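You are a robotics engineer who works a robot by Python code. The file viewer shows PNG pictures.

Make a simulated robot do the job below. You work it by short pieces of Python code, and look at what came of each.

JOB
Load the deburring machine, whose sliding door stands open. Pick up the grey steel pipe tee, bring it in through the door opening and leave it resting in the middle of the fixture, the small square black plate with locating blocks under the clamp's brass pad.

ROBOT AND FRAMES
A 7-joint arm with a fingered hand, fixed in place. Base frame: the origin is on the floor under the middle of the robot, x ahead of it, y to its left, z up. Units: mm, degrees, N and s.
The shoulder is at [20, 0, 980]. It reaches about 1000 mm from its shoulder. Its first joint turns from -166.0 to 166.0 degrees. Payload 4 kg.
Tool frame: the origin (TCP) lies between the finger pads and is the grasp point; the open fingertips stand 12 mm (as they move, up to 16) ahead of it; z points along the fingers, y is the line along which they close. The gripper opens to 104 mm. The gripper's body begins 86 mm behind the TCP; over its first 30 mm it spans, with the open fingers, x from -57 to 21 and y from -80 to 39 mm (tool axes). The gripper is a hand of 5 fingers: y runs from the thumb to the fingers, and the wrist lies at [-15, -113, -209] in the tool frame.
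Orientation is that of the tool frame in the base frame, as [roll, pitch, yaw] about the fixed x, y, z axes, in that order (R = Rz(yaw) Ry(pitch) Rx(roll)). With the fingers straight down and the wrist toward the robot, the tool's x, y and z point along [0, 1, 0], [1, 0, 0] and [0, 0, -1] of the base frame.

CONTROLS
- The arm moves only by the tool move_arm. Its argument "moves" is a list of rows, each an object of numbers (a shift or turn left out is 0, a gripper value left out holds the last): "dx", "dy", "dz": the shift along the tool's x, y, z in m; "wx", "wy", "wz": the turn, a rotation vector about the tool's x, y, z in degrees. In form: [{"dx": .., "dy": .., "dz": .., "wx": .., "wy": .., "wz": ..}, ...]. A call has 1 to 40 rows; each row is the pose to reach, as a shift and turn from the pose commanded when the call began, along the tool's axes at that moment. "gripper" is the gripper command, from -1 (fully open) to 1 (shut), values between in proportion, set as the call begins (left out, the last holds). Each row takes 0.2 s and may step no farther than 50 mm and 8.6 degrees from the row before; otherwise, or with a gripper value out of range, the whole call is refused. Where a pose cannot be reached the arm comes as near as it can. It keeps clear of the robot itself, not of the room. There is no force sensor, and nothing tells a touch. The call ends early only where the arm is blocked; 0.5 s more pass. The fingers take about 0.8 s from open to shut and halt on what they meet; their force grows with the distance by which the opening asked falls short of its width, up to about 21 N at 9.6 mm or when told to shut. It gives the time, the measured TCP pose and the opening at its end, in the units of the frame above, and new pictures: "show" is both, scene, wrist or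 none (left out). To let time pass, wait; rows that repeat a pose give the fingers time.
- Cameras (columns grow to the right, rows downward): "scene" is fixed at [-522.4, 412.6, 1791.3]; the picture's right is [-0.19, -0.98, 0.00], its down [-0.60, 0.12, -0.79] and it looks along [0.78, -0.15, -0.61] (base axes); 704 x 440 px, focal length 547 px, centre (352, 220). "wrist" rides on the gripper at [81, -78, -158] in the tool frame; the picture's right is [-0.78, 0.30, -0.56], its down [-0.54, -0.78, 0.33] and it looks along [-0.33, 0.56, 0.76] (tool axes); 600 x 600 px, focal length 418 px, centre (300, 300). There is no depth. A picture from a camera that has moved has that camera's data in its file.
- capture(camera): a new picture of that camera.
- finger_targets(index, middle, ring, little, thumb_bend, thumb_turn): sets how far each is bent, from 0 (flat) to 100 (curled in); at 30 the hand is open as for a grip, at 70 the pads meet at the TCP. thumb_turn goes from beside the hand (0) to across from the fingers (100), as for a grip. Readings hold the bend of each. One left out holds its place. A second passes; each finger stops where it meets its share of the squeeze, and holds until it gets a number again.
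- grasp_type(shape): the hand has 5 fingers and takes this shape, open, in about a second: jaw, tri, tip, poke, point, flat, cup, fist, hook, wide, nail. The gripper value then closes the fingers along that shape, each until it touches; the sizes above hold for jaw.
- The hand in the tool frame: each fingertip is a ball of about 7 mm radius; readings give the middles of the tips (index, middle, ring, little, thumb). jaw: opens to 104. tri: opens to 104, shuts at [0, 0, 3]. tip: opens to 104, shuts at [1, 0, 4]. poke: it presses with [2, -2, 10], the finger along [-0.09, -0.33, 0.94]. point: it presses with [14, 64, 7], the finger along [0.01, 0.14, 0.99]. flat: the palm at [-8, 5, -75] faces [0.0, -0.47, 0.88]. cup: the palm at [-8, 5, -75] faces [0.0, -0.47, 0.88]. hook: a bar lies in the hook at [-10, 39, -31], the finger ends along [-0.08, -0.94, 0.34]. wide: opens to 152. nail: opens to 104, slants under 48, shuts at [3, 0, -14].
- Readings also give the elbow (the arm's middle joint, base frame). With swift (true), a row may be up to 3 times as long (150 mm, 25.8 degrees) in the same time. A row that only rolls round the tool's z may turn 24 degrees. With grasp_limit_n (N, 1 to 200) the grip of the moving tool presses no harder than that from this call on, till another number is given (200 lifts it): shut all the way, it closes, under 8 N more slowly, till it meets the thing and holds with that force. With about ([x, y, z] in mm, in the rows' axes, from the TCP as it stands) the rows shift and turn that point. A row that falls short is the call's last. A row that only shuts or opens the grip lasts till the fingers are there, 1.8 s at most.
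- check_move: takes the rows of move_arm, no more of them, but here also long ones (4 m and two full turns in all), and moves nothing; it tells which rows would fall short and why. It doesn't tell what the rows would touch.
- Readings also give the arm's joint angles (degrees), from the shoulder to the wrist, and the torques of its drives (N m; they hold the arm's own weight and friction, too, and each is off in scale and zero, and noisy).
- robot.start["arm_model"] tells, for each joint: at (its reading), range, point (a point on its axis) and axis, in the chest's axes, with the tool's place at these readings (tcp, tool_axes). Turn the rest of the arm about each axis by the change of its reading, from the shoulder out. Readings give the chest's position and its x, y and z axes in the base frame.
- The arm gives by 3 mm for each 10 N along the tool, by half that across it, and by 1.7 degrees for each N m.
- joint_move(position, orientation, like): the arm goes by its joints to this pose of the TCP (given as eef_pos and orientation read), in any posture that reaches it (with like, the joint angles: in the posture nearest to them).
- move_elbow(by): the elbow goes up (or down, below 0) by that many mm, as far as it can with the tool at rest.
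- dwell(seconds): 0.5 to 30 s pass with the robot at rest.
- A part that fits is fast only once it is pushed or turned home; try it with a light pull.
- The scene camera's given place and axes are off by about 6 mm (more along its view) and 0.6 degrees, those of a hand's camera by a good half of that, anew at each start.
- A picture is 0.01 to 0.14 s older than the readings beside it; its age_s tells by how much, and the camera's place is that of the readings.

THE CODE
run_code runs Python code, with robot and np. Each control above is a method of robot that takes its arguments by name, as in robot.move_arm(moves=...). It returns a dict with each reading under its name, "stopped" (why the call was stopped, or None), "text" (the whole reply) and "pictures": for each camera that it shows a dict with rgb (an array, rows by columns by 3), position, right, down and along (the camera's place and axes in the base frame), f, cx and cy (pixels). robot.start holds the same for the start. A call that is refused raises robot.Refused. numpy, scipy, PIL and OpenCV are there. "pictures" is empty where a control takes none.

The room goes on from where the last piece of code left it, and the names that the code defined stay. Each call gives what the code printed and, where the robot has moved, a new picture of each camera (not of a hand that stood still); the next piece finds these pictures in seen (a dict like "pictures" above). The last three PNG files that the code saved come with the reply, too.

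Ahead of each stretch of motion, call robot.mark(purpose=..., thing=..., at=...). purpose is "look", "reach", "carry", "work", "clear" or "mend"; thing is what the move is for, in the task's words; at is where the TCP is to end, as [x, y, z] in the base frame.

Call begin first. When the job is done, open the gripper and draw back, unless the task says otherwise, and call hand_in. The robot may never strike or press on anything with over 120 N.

Request:
begin()

```text
The code runs in /workdir/runs/start0.
time_s: 0.0
eef_pos: [105.0, 338.5, 1231.1]
orientation: [180.0, 0.1, 90.0]
opening: 103.5
shape: jaw
bend: [30.0, 30.0, 30.0, 30.0, 30.0, 97.0]
fingertips: [[6.1, 57.5, 3.2], [-10.6, 58.1, 3.6], [-27.6, 59.3, 0.3], [-42.6, 56.9, -18.6], [-0.1, -59.8, 2.6]]
joint angles: [-34.1, -12.2, 48.6, 84.4, -27.8, 97.3, 77.2]
joint torques: [0.38, -0.78, -1.48, -8.5, -0.8, -0.19, 0.07]
elbow: [-45.6, -48.0, 1350.9]
chest position: [0.1, -0.0, 980.1]
chest axes: [[1.0, 0.0, 0.0], [0.0, 1.0, 0.0], [0.0, 0.0, 1.0]]
at 0 s; pictures: scene, wrist
```

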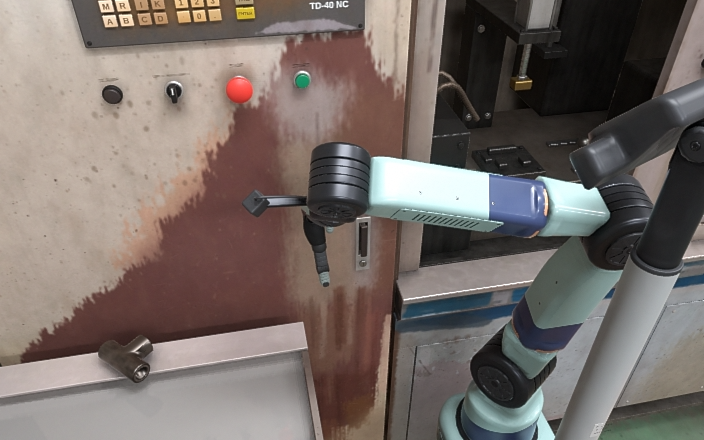

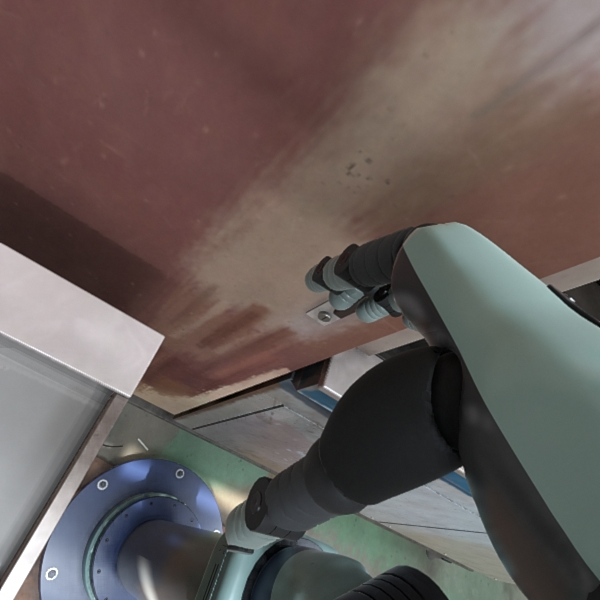

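```python
import numpy as np, cv2
from PIL import Image
s=robot.start
print({k:v for k,v in s.items() if k not in('pictures','text')})
for k,p in s['pictures'].items():
    print(k,{a:b for a,b in p.items() if a!='rgb'})
def crop(img,box,sc,name):
    im=Image.fromarray(img).crop(box); im=im.resize((im.width*sc,im.height*sc),Image.BICUBIC); im.save(name)
sc=s['pictures']['scene']['rgb']
crop(sc,(0,0,704,440),2,'a.png')
crop(sc,(70,310,190,410),8,'b.png')
crop(sc,(420,0,704,280),4,'c.png')
```

```text
{'stopped': None, 'time_s': 0.0, 'eef_pos': [105.0, 338.5, 1231.1], 'orientation': [180.0, 0.1, 90.0], 'opening': 103.5, 'shape': 'jaw', 'bend': [30.0, 30.0, 30.0, 30.0, 30.0, 97.0], 'fingertips': [[6.1, 57.5, 3.2], [-10.6, 58.1, 3.6], [-27.6, 59.3, 0.3], [-42.6, 56.9, -18.6], [-0.1, -59.8, 2.6]], 'joint angles': [-34.1, -12.2, 48.6, 84.4, -27.8, 97.3, 77.2], 'joint torques': [0.38, -0.78, -1.48, -8.5, -0.8, -0.19, 0.07], 'elbow': [-45.6, -48.0, 1350.9], 'chest position': [0.1, -0.0, 980.1], 'chest axes': [[1.0, 0.0, 0.0], [0.0, 1.0, 0.0], [0.0, 0.0, 1.0]], 'arm_model': {'at': [-34.06, -12.16, 48.58, 84.41, -27.79, 97.33, 77.22], 'range': [[-164.0, 164.0], [-84.0, 118.0], [-147.0, 147.0], [2.0, 152.0], [-164.0, 164.0], [-115.0, 115.0], [-172.0, 172.0]], 'point': [[20.0, 0.0, -190.0], [20.0, 0.0, 0.0], [0.1, -13.5, 111.4], [-46.3, -44.8, 371.5], [-34.4, 72.8, 399.9], [-9.0, 322.7, 460.4], [33.2, 322.7, 404.5]], 'axis': [[0.0, 0.0, -1.0], [-0.56, 0.8285, 0.0], [-0.1746, -0.118, 0.9776], [-0.9778, 0.1376, -0.158], [0.0983, 0.9673, 0.2339], [-0.7788, 0.2211, -0.5871], [0.602, 0.0001, -0.7985]], 'slides': [False, False, False, False, False, False, False], 'tcp': [104.5, 337.7, 251.2], 'tool_axes': [[-0.0002, 1.0, 0.0], [1.0, 0.0002, 0.0002], [0.0002, 0.0, -1.0]]}}
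scene {'position': array([-522.4,  412.6, 1791.3]), 'right': array([-0.1934, -0.9811,  0.    ]), 'down': array([-0.599 ,  0.1181, -0.792 ]), 'along': array([ 0.777 , -0.1531, -0.6106]), 'f': 546.6, 'cx': 352.0, 'cy': 220.0, 'age_s': 0.04}
wrist {'position': array([  27.7,  418.6, 1391.1]), 'right': array([ 0.2949, -0.7761,  0.5574]), 'down': array([-0.7758, -0.5351, -0.3346]), 'along': array([ 0.558 , -0.3338, -0.7598]), 'f': 417.9, 'cx': 300.0, 'cy': 300.0, 'age_s': 0.04}
at 0 s; pictures: a.png, b.png, c.png
```

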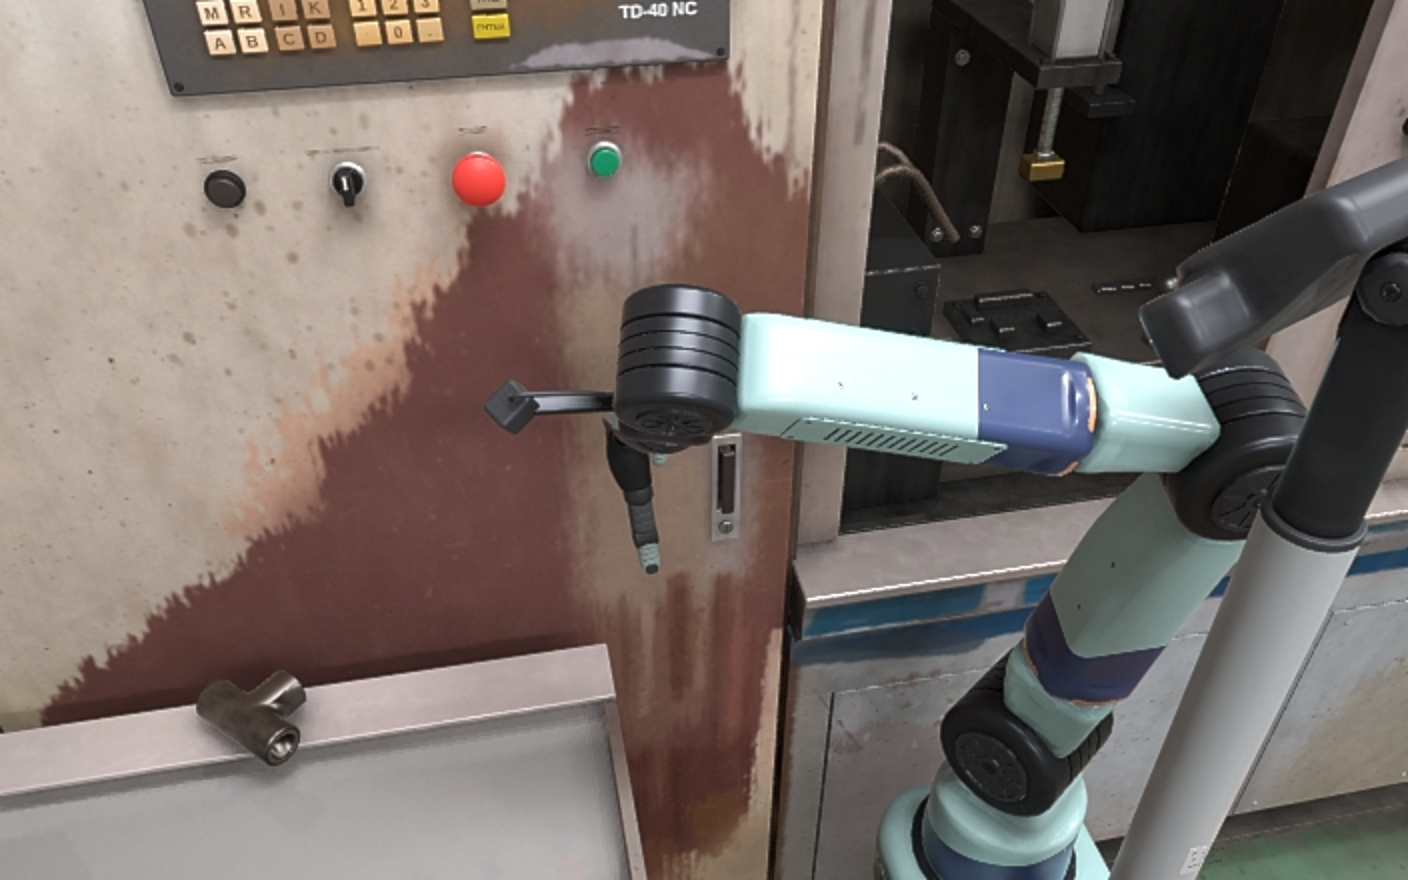

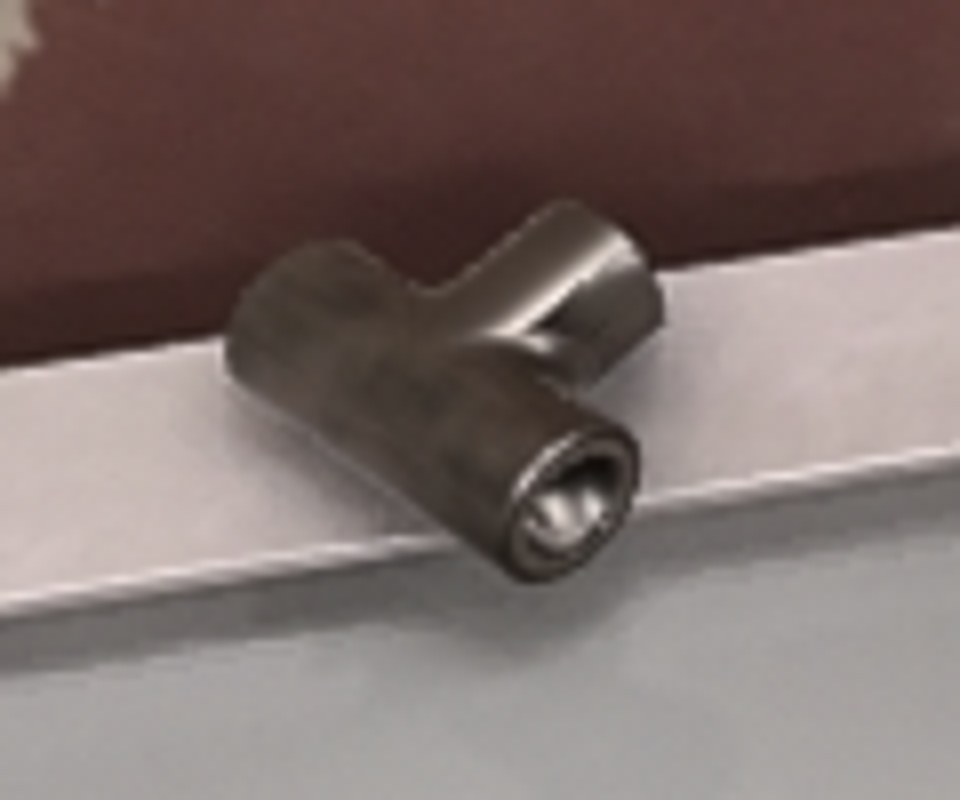

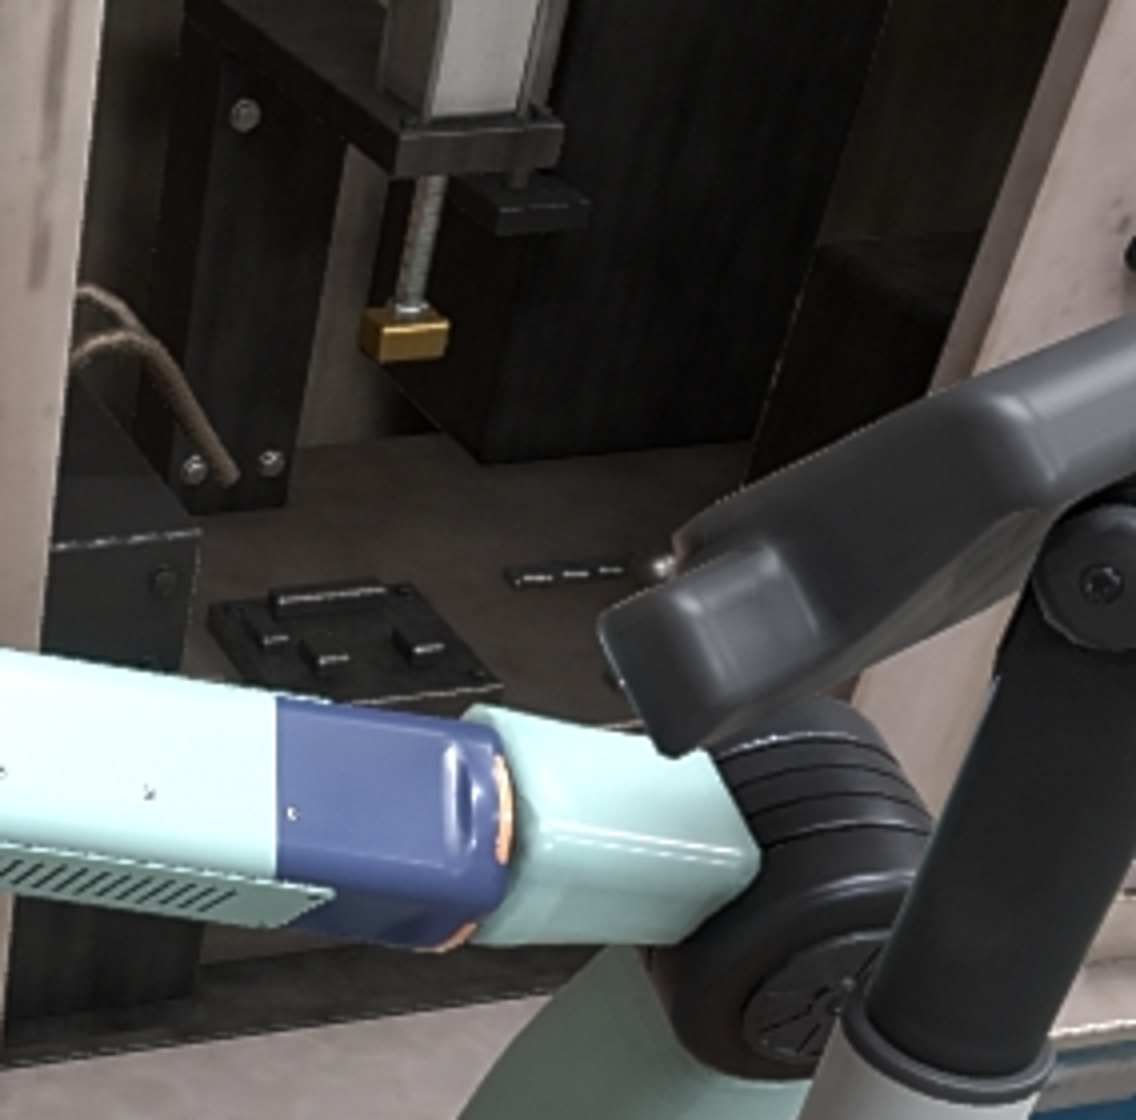

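```python
S0=s['pictures']['scene']; W0=s['pictures']['wrist']
def ray(c,u,v):
    d=np.array(c['along'])+np.array(c['right'])*(u-c['cx'])/c['f']+np.array(c['down'])*(v-c['cy'])/c['f']
    return np.array(c['position'],float),d/np.linalg.norm(d)
def tri(*obs):
    A=np.zeros((3,3));b=np.zeros(3);rs=[]
    for c,u,v in obs:
        o,d=ray(c,u,v);M=np.eye(3)-np.outer(d,d);A+=M;b+=M@o;rs.append((o,M))
    p=np.linalg.solve(A,b)
    return p.round(1),[round(float(np.linalg.norm(M@(p-o))),1) for o,M in rs]
def onp(c,u,v,ax,val):
    o,d=ray(c,u,v);return (o+d*(val-o[ax])/d[ax]).round(1)
def proj(c,p):
    q=np.array(p,float)-c['position'];z=q@c['along']
    return np.array([c['cx']+c['f']*(q@c['right'])/z,c['cy']+c['f']*(q@c['down'])/z])
def gcrop(img,box,sc,name,step=10,gam=1.0,pts=None):
    from PIL import ImageDraw
    a=(255*(img/255.)**gam).astype(np.uint8)
    im=Image.fromarray(a).crop(box); im=im.resize((im.width*sc,im.height*sc),Image.BICUBIC)
    d=ImageDraw.Draw(im)
    for x in range((box[0]//step+1)*step,box[2],step):
        X=(x-box[0]+.5)*sc; d.line([X,0,X,8],fill=(255,255,0)); d.text((X+2,8),str(x),fill=(255,255,0))
    for y in range((box[1]//step+1)*step,box[3],step):
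        Y=(y-box[1]+.5)*sc; d.line([0,Y,8,Y],fill=(255,255,0)); d.text((10,Y-5),str(y),fill=(255,255,0))
    if pts is not None:
        for p in pts:
            X=(p[0]-box[0]+.5)*sc;Y=(p[1]-box[1]+.5)*sc
            d.ellipse([X-2,Y-2,X+2,Y+2],fill=(0,255,0))
    im.save(name)
gcrop(S0['rgb'],(270,200,450,400),5,'a.png')
gcrop(W0['rgb'],(80,280,380,460),4,'b.png',step=20)
gcrop(S0['rgb'],(460,130,560,190),12,'c.png',gam=0.55)
print('cart corner',tri((S0,303,322.5),(W0,164,337)))
print('cart inner corner',tri((S0,306,348),(W0,129,397)))
print('lock',tri((S0,363,263.5),(W0,325,316)))
print('sill',tri((S0,402,301),(W0,321,388)))
```

```text
cart corner (array([ 184. ,  367.8, 1005.1]), [0.3, 0.3])
cart inner corner (array([ 119.8,  369.3, 1008.7]), [1.1, 1.1])
lock (array([ 283.9,  230.6, 1043.3]), [0.6, 0.6])
sill (array([252.5, 152.1, 950.3]), [0.2, 0.2])
at 0 s; pictures: a.png, b.png, c.png
```

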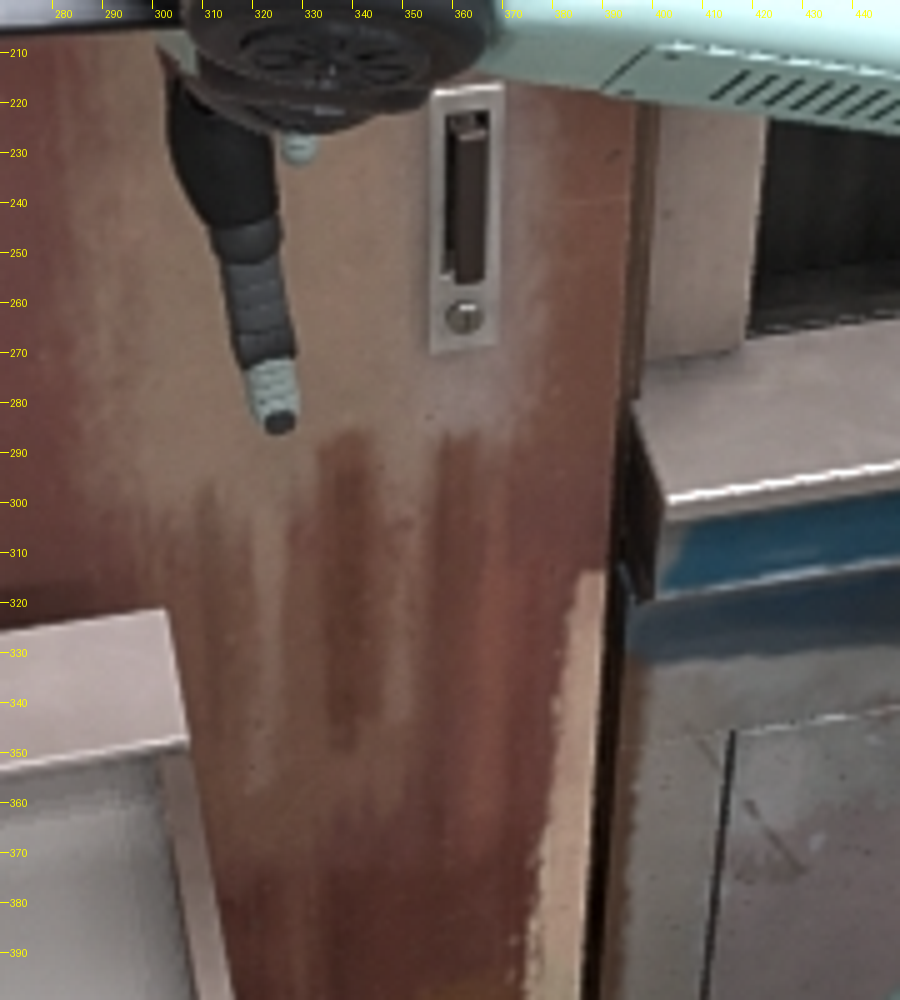

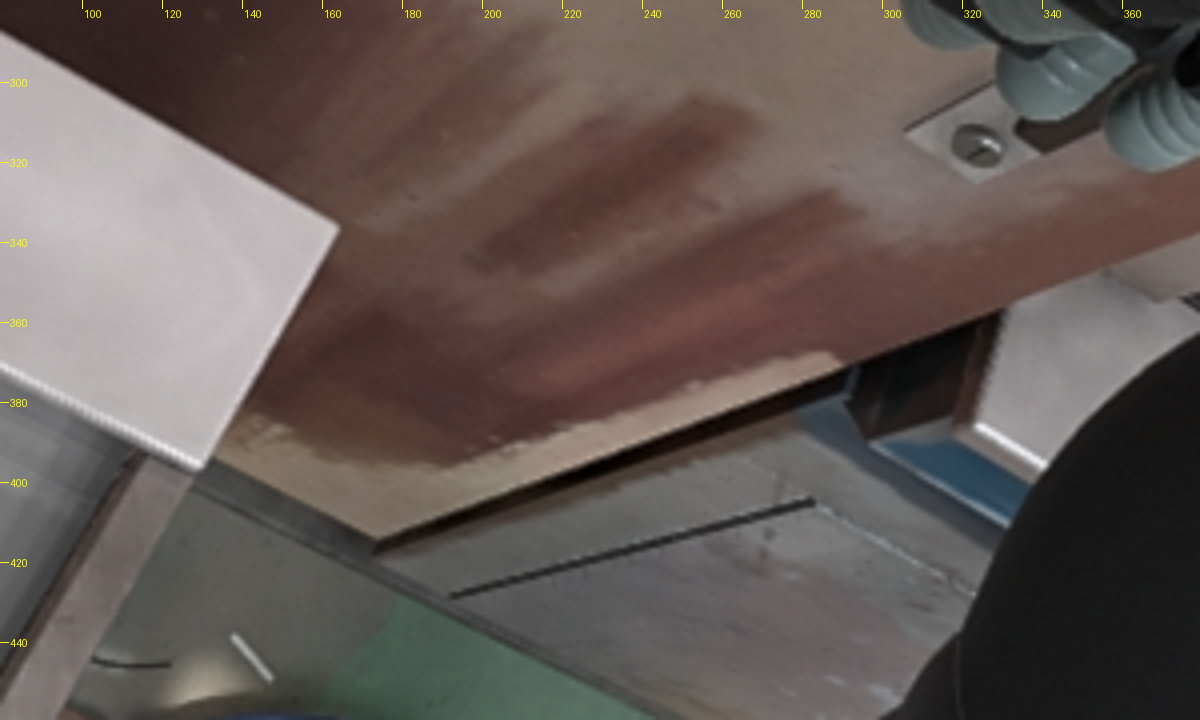

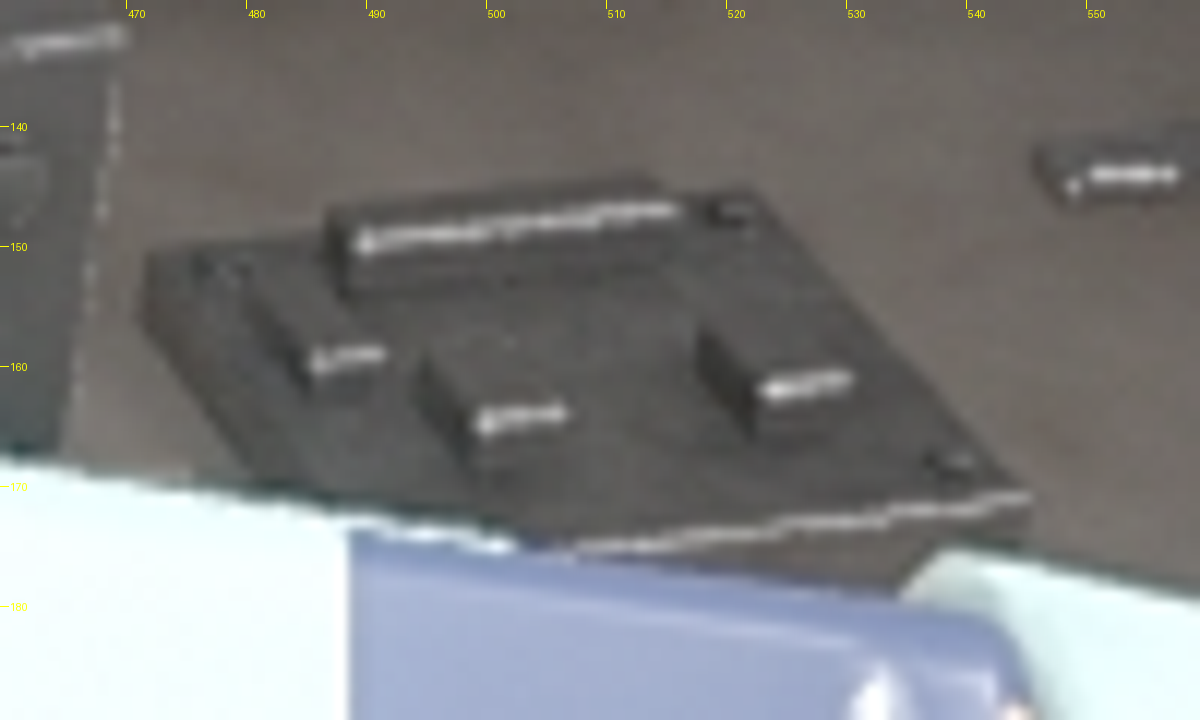

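```python
gcrop(S0['rgb'],(85,325,165,395),12,'a.png',gam=0.7)
gcrop(S0['rgb'],(410,0,704,290),4,'b.png',step=20,gam=0.55)
for nm,uv in dict(main_far=(105.5,348),main_near=(141.5,372.5),branch=(146,343),cross=(123.5,360)).items():
    print(nm,onp(S0,*uv,2,1006+14))
print('rim edge',onp(S0,0,367,2,1006),onp(S0,0,397,2,1006),onp(S0,303,322,2,1006),onp(S0,306,348,2,1006))
for z in (950,970,990,1010,1030):
    print(z,[onp(S0,*uv,2,z) for uv in((472,151),(522.5,145.5),(545,171))])
print('sill',onp(S0,402,299.5,2,950),onp(S0,418,269,2,950),onp(S0,398,272,2,950),onp(S0,560,272,2,950))
for x in (500,550,600,650): print('pad',onp(S0,522,86,0,x))
```

```text
main_far [ 179.   719.7 1020. ]
main_near [ 112.4  651.6 1020. ]
branch [ 176.8  650.4 1020. ]
cross [ 145.5  685.  1020. ]
rim edge [ 183.6  899.3 1006. ] [ 118.5  880.8 1006. ] [ 184.4  368.  1006. ] [ 121.8  370.3 1006. ]
950 [array([ 812.4, -219.1,  950. ]), array([ 813.8, -382.8,  950. ]), array([ 666.3, -382.7,  950. ])]
970 [array([ 780.7, -204.1,  970. ]), array([ 782. , -363.9,  970. ]), array([ 638. , -363.8,  970. ])]
990 [array([ 748.9, -189.1,  990. ]), array([ 750.2, -345. ,  990. ]), array([ 609.8, -344.9,  990. ])]
1010 [array([ 717.2, -174. , 1010. ]), array([ 718.5, -326.1, 1010. ]), array([ 581.5, -326. , 1010. ])]
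1030 [array([ 685.5, -159. , 1030. ]), array([ 686.7, -307.2, 1030. ]), array([ 553.3, -307.1, 1030. ])]
sill [256.8 151.  950. ] [341.6  90.5 950. ] [340.7 137.3 950. ] [ 270.4 -219.3  950. ]
pad [ 500.  -164.1 1298.3]
pad [ 550.  -192.3 1274.2]
pad [ 600.  -220.5 1250.1]
pad [ 650.  -248.7 1226. ]
at 0 s; pictures: a.png, b.png
```

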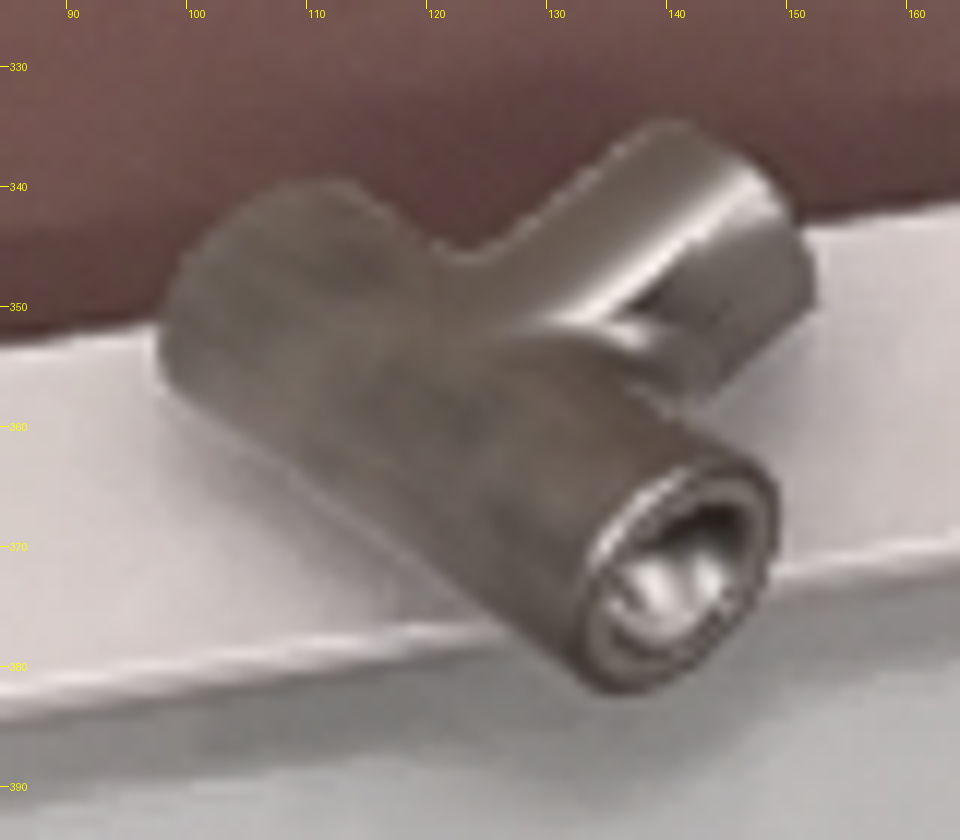

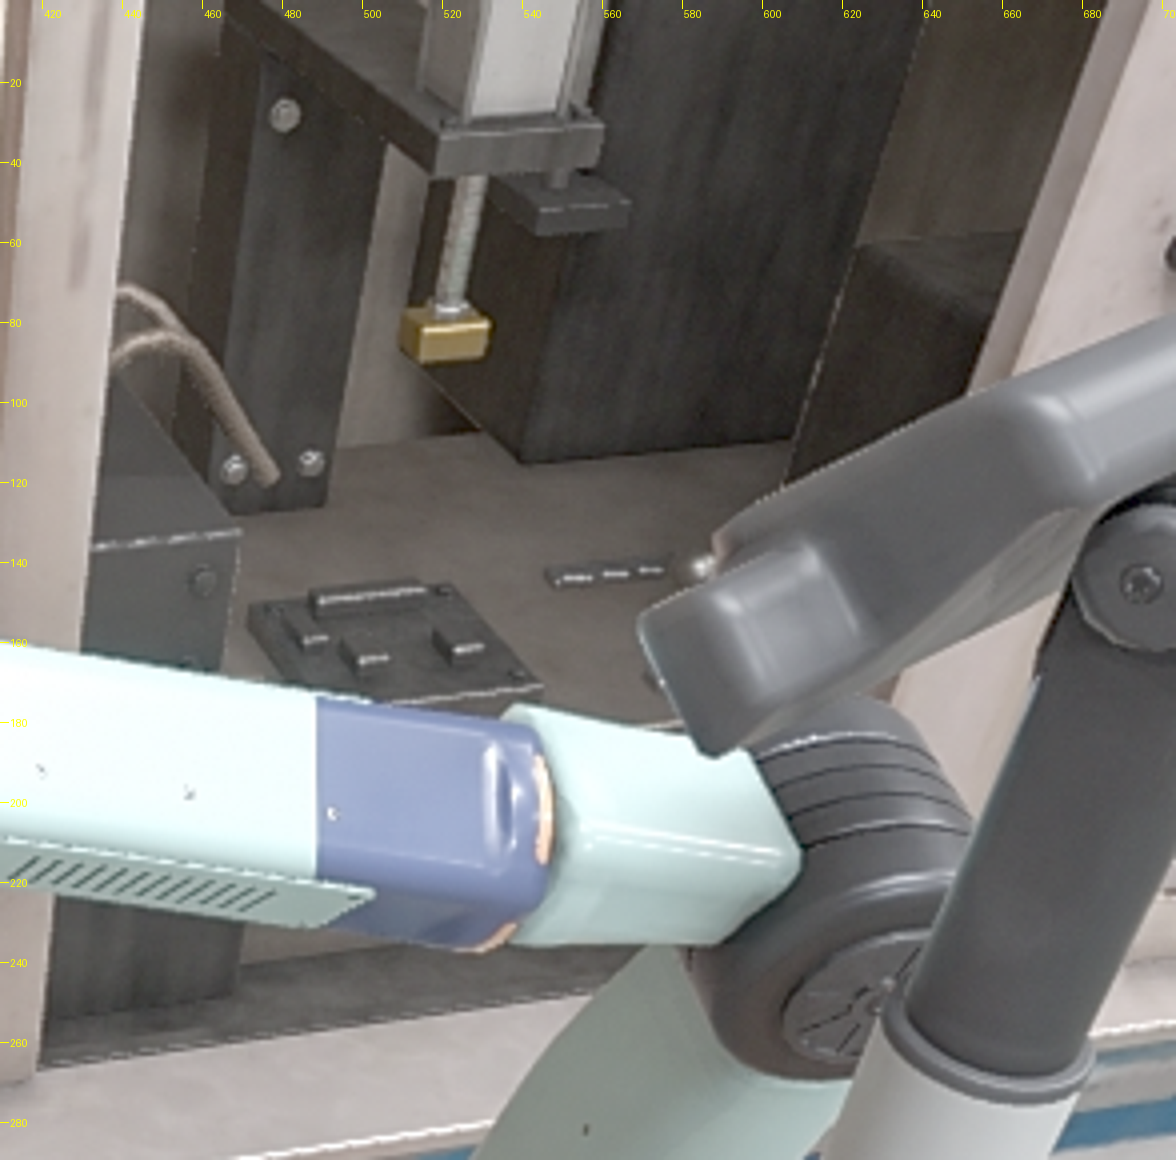

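```python
from scipy.optimize import least_squares
from scipy.spatial.transform import Rotation as Rot
# outline points read from the x12 crop
def px(X,Y,box=(85,325),sc=12): return (box[0]+X/sc-.5, box[1]+Y/sc-.5)
outl=[px(*p) for p in [(157,345),(165,300),(195,250),(240,205),(285,183),(325,177),(360,187),(400,217),(435,245),(500,248),(560,198),(620,145),(665,120),(700,126),(750,165),(790,215),(815,275),(815,303),(770,345),(720,388),(705,428),(745,452),(775,490),(778,530),(765,590),(720,650),(670,685),(625,695),(590,683),(520,630),(430,570),(300,480),(200,408),(165,380)]]
def tee_pts(p,n=48):
    x,y,yaw,L,B,r,z0=p
    c=np.array([x,y,z0+r]);a=np.array([np.cos(yaw),np.sin(yaw),0]);b=np.array([a[1],-a[0],0]);e=np.array([0,0,1.])
    t=np.linspace(0,2*np.pi,n,endpoint=False)[:,None]
    m=np.vstack([c+sg*a*L/2+r*(np.cos(t)*b+np.sin(t)*e) for sg in(1,-1)])
    br=np.vstack([c+k*b*B+r*(np.cos(t)*a+np.sin(t)*e) for k in(0,1)])
    return m,br
def projs(c,P):
    q=np.array(P,float)-c['position'];z=q@c['along']
    return np.stack([c['cx']+c['f']*(q@c['right'])/z,c['cy']+c['f']*(q@c['down'])/z],1)
from scipy.spatial import ConvexHull
def sd(P2,pts):
    h=ConvexHull(P2);return (np.array(pts)@h.equations[:,:2].T+h.equations[:,2]).max(1)
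def res(p):
    m,br=tee_pts(list(p)+[1006])
    return np.minimum(sd(projs(S0,m),outl),sd(projs(S0,br),outl))
f=least_squares(res,[145,685,0.8,95,47,17],x_scale=[1,1,.02,1,1,1])
print(f.x,np.degrees(f.x[2]),np.abs(f.fun).max())
teeP=list(f.x)+[1006]
m,br=tee_pts(teeP)
gcrop(S0['rgb'],(85,325,165,395),12,'a.png',gam=0.7,pts=np.vstack([projs(S0,m),projs(S0,br)]))
def rect(c,z,x0,x1,y0,y1,sc,name,gam=.55):
    xs=np.arange(x1,x0,-1/sc);ys=np.arange(y1,y0,-1/sc)
    X,Y=np.meshgrid(xs,ys,indexing='ij')
    uv=projs(c,np.stack([X.ravel(),Y.ravel(),np.full(X.size,z)],1)).astype(np.float32)
    im=cv2.remap(c['rgb'],uv[:,0].reshape(X.shape),uv[:,1].reshape(X.shape),cv2.INTER_CUBIC)
    im=(255*(im/255.)**gam).astype(np.uint8).copy()
    for x in range(int(x0//20+1)*20,int(x1),20):
        r=int((x1-x)*sc);cv2.line(im,(0,r),(10,r),(255,255,0));cv2.putText(im,str(x),(12,r+4),0,.4,(255,255,0))
    for y in range(int(y0//20+1)*20,int(y1),20):
        r=int((y1-y)*sc);cv2.line(im,(r,0),(r,10),(255,255,0));cv2.putText(im,str(y),(r-15,22),0,.4,(255,255,0))
    Image.fromarray(im).save(name)
rect(S0,1000,570,780,-370,-150,4,'b.png')
for nm,uvs in dict(back=[(489.3,149.5),(516,146.7),(486.7,146.8),(513,144)],left=[(485.5,159.7),(491.5,158.7),(480.5,153.5)],fl=[(499.2,164.8),(506.7,163.7),(494.3,159.3)],fr=[(522.7,162),(530.3,161),(517.5,156.5)]).items():
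    print(nm,[onp(S0,*uv,2,1014) for uv in uvs])
print([onp(S0,*uv,2,1000) for uv in((472,151),(522.5,145.3),(545,171))])
print(onp(S0,498.7,168.3,0,onp(S0,499.2,164.8,2,1014)[0]),onp(S0,488.6,153.6,0,onp(S0,489.3,149.5,2,1014)[0]))
```

```text
[141.39228015 683.31733664   0.78724005  91.30495984  47.66444541
  17.93500876] 45.10553258212761 0.48916138706044876
back [array([ 709.3, -221.5, 1014. ]), array([ 709.4, -301.4, 1014. ]), array([ 724.8, -220.1, 1014. ]), array([ 725.2, -299.5, 1014. ])]
left [array([ 659.9, -190.2, 1014. ]), array([ 661.6, -208.2, 1014. ]), array([ 693.5, -189.2, 1014. ])]
fl [array([ 628.1, -216.2, 1014. ]), array([ 629.5, -238.2, 1014. ]), array([ 657.2, -214.5, 1014. ])]
fr [array([ 629.3, -284.2, 1014. ]), array([ 630.1, -306.6, 1014. ]), array([ 658.8, -282.7, 1014. ])]
[array([ 733.1, -181.5, 1000. ]), array([ 735.4, -336. , 1000. ]), array([ 595.6, -335.4, 1000. ])]
[ 628.1 -216.7 1002.9] [ 709.3 -221.6 1000.7]
at 0 s; pictures: a.png, b.png
```

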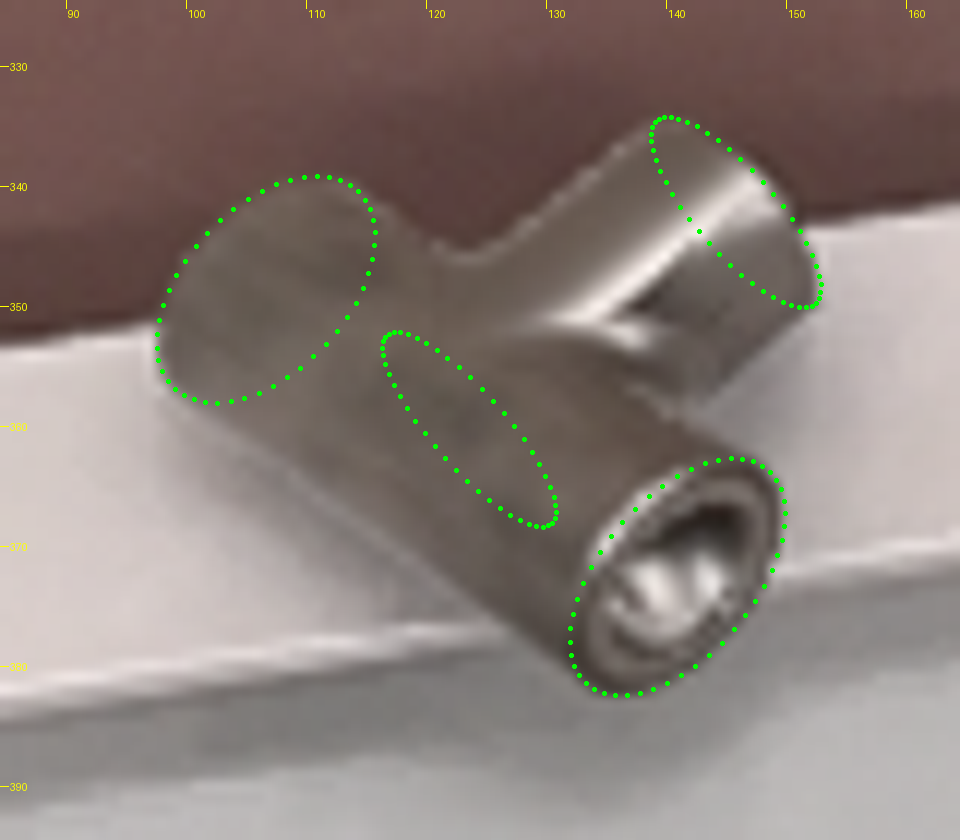

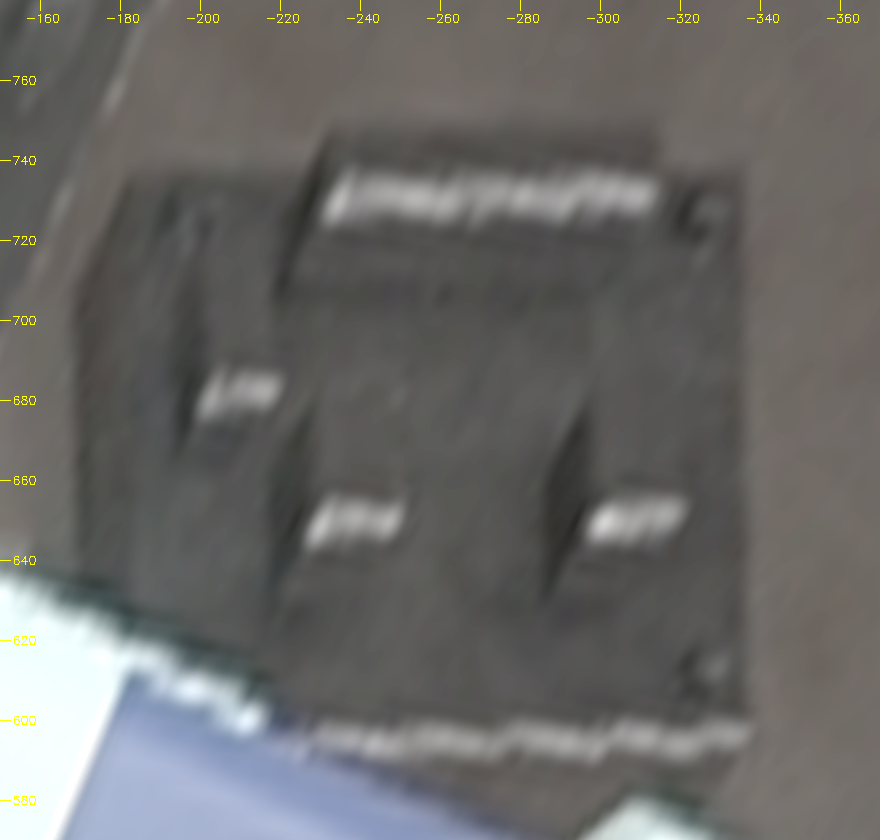

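```python
for nm,uv in dict(blk=(112,92),sel=(174,90),estop=(240,87),green=(302,77),panelL=(87,47),panelR=(365,29)).items(): print(nm,onp(S0,*uv,0,280))
AM=s['arm_model'];CH=np.array([0,0,980.])
def fk(q):
    R=np.eye(3);t=np.zeros(3);pts=[];axs=[]
    for i in range(7):
        p=np.array(AM['point'][i]);a=np.array(AM['axis'][i]);a=a/np.linalg.norm(a)
        pts.append(R@p+t+CH);axs.append(R@a)
        Ri=Rot.from_rotvec(a*np.radians(q[i]-AM['at'][i])).as_matrix()
        t=R@(p-Ri@p)+t;R=R@Ri
    return R@np.array(AM['tcp'])+t+CH,R@np.array(AM['tool_axes']).T,np.array(pts),np.array(axs)
def ori(head,lean=0,tilt=0):
    # head: azimuth of tool y; lean>0: wrist toward tool +x; tilt>0: fingers point forward
    R0=np.array([[0,1,0],[1,0,0],[0,0,-1.]]).T
    return Rot.from_euler('z',head,degrees=True).as_matrix()@R0@Rot.from_euler('x',-tilt,degrees=True).as_matrix()@Rot.from_euler('y',-lean,degrees=True).as_matrix()
def ik(p,R,q0,w=.02):
    lo,hi=np.array(AM['range']).T
    def r(q):
        P,RR,_,_=fk(q)
        return np.r_[P-p,300*Rot.from_matrix(RR@R.T).as_rotvec(),w*(q-q0)]
    f=least_squares(r,np.clip(q0,lo+.1,hi-.1),bounds=(lo,hi));return f.x,np.abs(f.fun[:6]).max()
cur=dict(s)
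def pose(r): return np.array(r['eef_pos'],float),Rot.from_euler('xyz',r['orientation'],degrees=True).as_matrix()
def row(p0,R0,p,R):
    d=R0.T@(np.array(p)-p0)/1000;w=np.degrees(Rot.from_matrix(R0.T@R).as_rotvec())
    return dict(dx=float(d[0]),dy=float(d[1]),dz=float(d[2]),wx=float(w[0]),wy=float(w[1]),wz=float(w[2]))
np.set_printoptions(suppress=True,precision=1,linewidth=160)
print(ori(135,18)@np.array([-15,-113,-209]),ori(135,18)@np.array([81,-78,-158]))
q=np.array(s['joint angles'])
for t in np.linspace(0,1,11)[1:]:
    p=np.array([105,338.5,1231])*(1-t)+t*np.array([152,673,1130]);R=ori(135*t,18*t)
    q,e=ik(p,R,q);print(round(t,1),q,round(e,2),fk(q)[2][3],fk(q)[2][5])
q,e=ik(np.array([152,673,1028]),R,q);print(q,e,fk(q)[2][3],fk(q)[2][5])
p0,R0=pose(s)
rows=[row(p0,R0,np.array([105,338.5,1231])*(1-t)+t*np.array([152,673,1130]),ori(135*t,18*t)) for t in np.linspace(0,1,21)[1:]]+[row(p0,R0,[152,673,1028],ori(135,18))]
r=robot.check_move(moves=rows);print({k:v for k,v in r.items() if k!='pictures'})
```

```text
blk [ 280.   612.8 1450.9]
sel [ 280.   525.6 1446.4]
estop [ 280.   428.6 1442.9]
green [ 280.   333.1 1451.1]
panelL [ 280.   628.4 1518.9]
panelR [ 280.   234.7 1518.4]
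[  44.3 -115.5  203.4] [ -33.8 -144.2  125.2]
0.1 [-36.   -8.8  48.6  84.4 -28.8  90.   67.9] 0.0 [ -27.   -34.1 1355.6] [   1.3  337.3 1430.5]
0.2 [-37.4  -5.4  48.6  84.2 -29.1  82.6  57.7] 0.0 [  -8.6  -21.8 1358.3] [  14.1  352.3 1420.6]
0.3 [-38.1  -1.8  48.9  83.5 -29.   75.5  46.7] 0.0 [  10.7   -7.3 1359.8] [  29.7  368.8 1410.4]
0.4 [-38.2   2.4  49.7  82.4 -28.3  69.   34.8] 0.0 [  32.4    9.8 1359.7] [  47.9  387.2 1400.1]
0.5 [-37.7   7.3  51.4  80.5 -27.5  63.4  22.2] 0.0 [  58.    29.4 1357. ] [  68.5  407.8 1389.5]
0.6 [-37.1  13.2  54.1  77.8 -26.8  59.2   8.9] 0.0 [  89.    52.2 1350. ] [  91.2  431.  1378.7]
0.7 [-36.8  20.2  57.6  74.  -26.7  57.   -4.9] 0.0 [ 124.9   78.6 1336.7] [ 115.8  457.1 1367.8]
0.8 [-37.7  28.1  61.2  68.7 -27.   57.  -19.3] 0.0 [ 161.6  109.5 1315.2] [ 141.9  486.6 1356.6]
0.9 [-40.   36.5  64.6  61.7 -27.4  59.5 -34.4] 0.0 [ 193.1  145.4 1285.5] [ 169.   519.8 1345.2]
1.0 [-44.2  44.9  67.5  52.  -27.6  64.8 -50.2] 0.0 [ 212.5  187.1 1249. ] [ 196.5  557.1 1333.6]
[-39.5  48.   66.1  66.3 -29.1  51.  -49.7] 0.0028960314727330453 [ 238.1  179.5 1234.2] [ 196.5  557.1 1231.7]
{'stopped': None, 'text': 'every row is in reach\nfingertips at the last pose, as now bent (base frame): [[107.0, 710.0, 1024.0], [118.0, 723.0, 1028.0], [129.0, 733.0, 1037.0], [136.0, 738.0, 1060.0], [194.0, 631.0, 1027.0]]', 'every row is in reach': '', 'fingertips at the last pose, as now bent (base frame)': [[107.0, 710.0, 1024.0], [118.0, 723.0, 1028.0], [129.0, 733.0, 1037.0], [136.0, 738.0, 1060.0], [194.0, 631.0, 1027.0]]}
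at 0 s; pictures: scene, wrist
```

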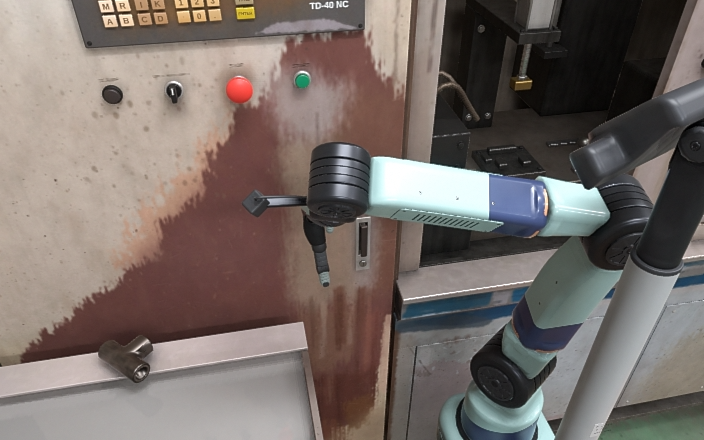

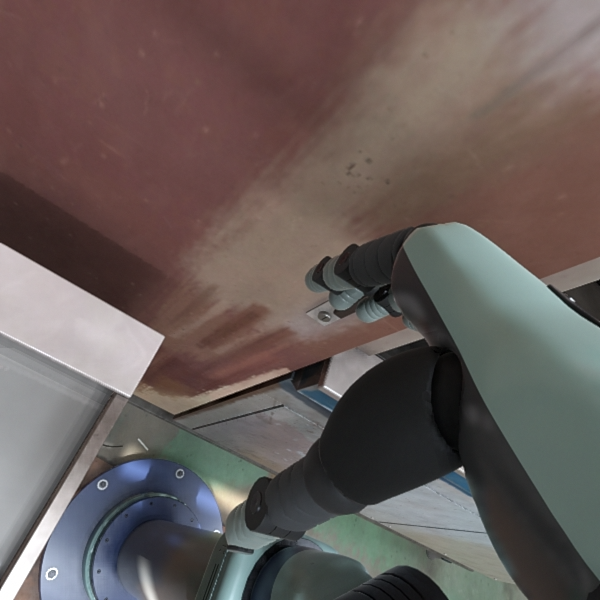

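```python
def ike(p,R,q0,ex,ax=0):
    lo,hi=np.array(AM['range']).T
    def r(q):
        P,RR,pts,_=fk(q)
        return np.r_[P-p,300*Rot.from_matrix(RR@R.T).as_rotvec(),.2*(pts[3][ax]-ex),.001*(q-q0)]
    f=least_squares(r,np.clip(q0,lo+.1,hi-.1),bounds=(lo,hi));return f.x,np.abs(f.fun[:6]).max()
Rg=ori(135.1,15)
qs=np.array(s['joint angles'])
for ex in (160,120,80,40,0):
    qq,e=ike(np.array([152,673,1120]),Rg,q,ex);print(ex,qq,round(e,2),fk(qq)[2][3],fk(qq)[2][5])
    q2,e=ik(np.array([152,673,1028]),Rg,qq);print('   down',q2,fk(q2)[2][3])
qpre,e=ike(np.array([152,673,1120]),Rg,q,110)
for t in np.linspace(0,1,11):
    P,R,pts,_=fk(qs*(1-t)+qpre*t)
    print(round(t,1),P,'elbow',pts[3],'wrist',pts[5],'cam',P+R@[81,-78,-158],'maxx',max((P+R@np.array(v))[0] for v in([24,74,11],[-58,74,11],[-58,74,-90],[24,74,-90],[-58,-80,-129])).round())
```

```text
160 [-53.7  38.5  39.4  50.4  -0.9  64.4 -60.7] 0.0 [ 160.   190.6 1277.5] [ 204.3  564.8 1326. ]
   down [-50.4  39.9  40.   63.5  -0.1  51.6 -64.1] [ 175.6  187.8 1271.4]
120 [-63.   35.4  18.4  50.4  15.6  65.3 -67.6] 0.0 [ 120.   196.1 1289.7] [ 204.3  564.8 1326. ]
   down [-60.8  36.2  19.7  63.5  17.6  52.7 -73.4] [ 129.6  196.  1286.5]
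80 [-73.9  34.6  -3.9  50.4  31.5  67.8 -73.9] 0.0 [  80.   207.3 1292.8] [ 204.3  564.8 1326. ]
   down [-73.2  35.1  -2.2  63.5  34.1  55.9 -81.5] [  83.3  209.2 1290.9]
40 [-84.9  36.4 -27.1  50.4  47.6  72.  -79.4] 0.0 [  40.   224.6 1285.9] [ 204.3  564.8 1326. ]
   down [-86.1  37.  -25.2  63.5  50.3  61.1 -88.3] [  35.8  228.  1283.6]
0 [-94.6  41.4 -51.4  50.4  65.4  78.5 -83.8] 0.0 [   0.   250.3 1265.2] [ 204.3  564.8 1326. ]
   down [-97.8  42.8 -49.7  63.5  68.   69.3 -93.6] [ -15.   255.6 1259.1]
0.0 [ 104.   337.8 1231.5] elbow [ -46.5  -45.  1351.4] wrist [  -9.6  322.5 1440.6] cam [  25.7  418.6 1389.4] maxx 178.0
0.1 [ 105.   362.4 1227.9] elbow [ -19.4  -29.9 1356.8] wrist [  23.   335.9 1450.3] cam [  26.   433.2 1390.2] maxx 201.0
0.2 [ 107.8  388.2 1224.5] elbow [   6.1  -11.9 1359.6] wrist [  55.3  352.7 1454.5] cam [  27.1  444.2 1391.8] maxx 215.0
0.3 [ 112.5  415.6 1220.2] elbow [  29.4    8.9 1359.8] wrist [  86.2  372.8 1453.3] cam [  31.   452.2 1392.3] maxx 220.0
0.4 [ 118.8  445.4 1213.9] elbow [  50.3   32.1 1357.4] wrist [ 114.8  395.7 1447.1] cam [  38.4  458.7 1389.9] maxx 218.0
0.5 [ 126.2  477.8 1204.9] elbow [  68.4   57.4 1352.5] wrist [ 140.4  421.  1436.1] cam [  49.4  465.1 1382.5] maxx 210.0
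0.6 [ 133.8  512.8 1193. ] elbow [  83.5   84.2 1345.1] wrist [ 162.3  448.1 1420.7] cam [  63.2  472.7 1369.1] maxx 200.0
0.7 [ 140.9  550.4 1178.1] elbow [  95.3  112.2 1335.2] wrist [ 179.9  476.6 1401.6] cam [  78.6  482.6 1348.8] maxx 215.0
0.8 [ 146.8  590.  1160.7] elbow [ 103.7  140.9 1322.9] wrist [ 193.   505.9 1379.1] cam [  94.4  495.8 1321.9] maxx 224.0
0.9 [ 150.7  631.1 1141.1] elbow [ 108.6  169.8 1308.2] wrist [ 201.2  535.5 1353.7] cam [ 109.5  512.7 1289.1] maxx 227.0
1.0 [ 152.  673. 1120.] elbow [ 110.   198.4 1291.4] wrist [ 204.3  564.8 1326. ] cam [ 123.2  533.6 1251.7] maxx 225.0
at 0 s; pictures: none, as the robot has not moved
```

```python
def rd(r):
    global cur
    cur=r
    print({k:r.get(k) for k in('stopped','time_s','eef_pos','orientation','opening','bend','fingertips','joint angles','joint torques','elbow')})
def eul(R): return [float(a) for a in Rot.from_matrix(R).as_euler('xyz',degrees=True)]
robot.mark(purpose='reach',thing='grey steel pipe tee',at=[152,673,1028])
rd(robot.grasp_type(shape='tri'))
rd(robot.joint_move(position=[152,673,1120],orientation=eul(Rg),like=[float(a) for a in qpre]))
```

```text
{'stopped': None, 'time_s': 0.9, 'eef_pos': [105.0, 338.5, 1231.1], 'orientation': [180.0, 0.1, 90.0], 'opening': 102.2, 'bend': [31.0, 30.0, 92.0, 92.0, 30.0, 97.0], 'fingertips': [[8.2, 57.6, 3.8], [-9.1, 59.5, 3.4], [-24.5, -8.0, -50.3], [-36.8, -8.4, -55.9], [-0.1, -59.8, 2.6]], 'joint angles': [-34.1, -12.2, 48.6, 84.4, -27.8, 97.3, 77.2], 'joint torques': [0.45, -0.62, -1.53, -8.63, -0.78, -0.17, 0.04], 'elbow': [-45.6, -48.0, 1350.9]}
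{'stopped': None, 'time_s': 4.5, 'eef_pos': [152.0, 673.5, 1120.6], 'orientation': [180.0, 15.0, -135.1], 'opening': 102.2, 'bend': [31.0, 30.0, 95.0, 96.0, 30.0, 97.0], 'fingertips': [[8.2, 57.6, 3.8], [-9.1, 59.5, 3.4], [-24.8, -6.3, -55.6], [-36.1, -8.1, -61.4], [-0.1, -59.7, 1.8]], 'joint angles': [-64.9, 35.1, 14.5, 50.4, 18.3, 65.5, -68.5], 'joint torques': [1.02, -21.99, 1.02, -9.09, 0.66, -0.71, 0.03], 'elbow': [113.4, 199.2, 1290.2]}
at 5 s; pictures: scene, wrist
```

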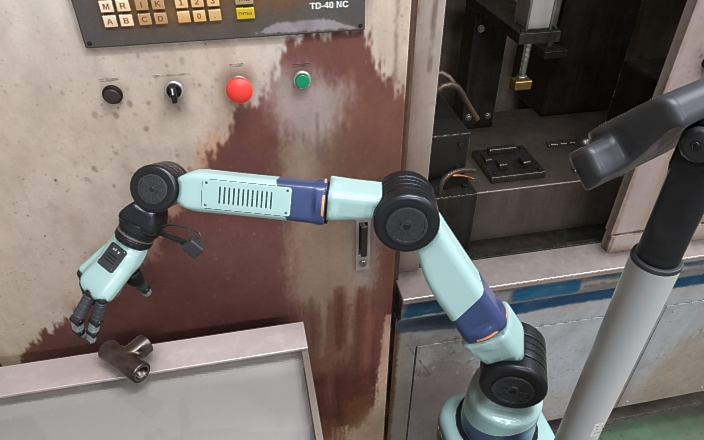

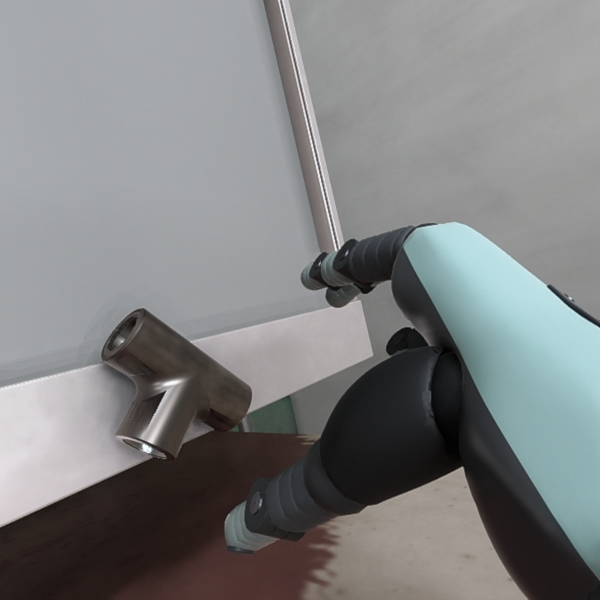

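```python
S1=seen['scene'];W1=seen['wrist'];r1=cur
print({a:b for a,b in W1.items() if a!='rgb'})
m,br=tee_pts(teeP)
gcrop(W1['rgb'],(85,295,275,475),5,'a.png',gam=0.7,pts=np.vstack([projs(W1,m),projs(W1,br)]))
gcrop(S1['rgb'],(410,0,704,310),4,'b.png',step=20,gam=0.55)
P,R=pose(cur)
tips=[P+R@np.array(t) for t in cur['fingertips']]
gcrop(S1['rgb'],(55,150,225,395),5,'c.png',gam=0.7,pts=projs(S1,tips))
print(projs(W1,tips))
```

```text
{'position': array([ 121.5,  533. , 1253.9]), 'right': array([0.2, 0.6, 0.7]), 'down': array([ 1. , -0.1, -0.2]), 'along': array([-0. ,  0.8, -0.6]), 'f': 417.9, 'cx': 300.0, 'cy': 300.0, 'age_s': 0.026}
[[311.8 279.3]
 [337.1 293.7]
 [424.3 398. ]
 [456.8 414.1]
 [245.9 517.7]]
at 5 s; pictures: a.png, b.png, c.png
```

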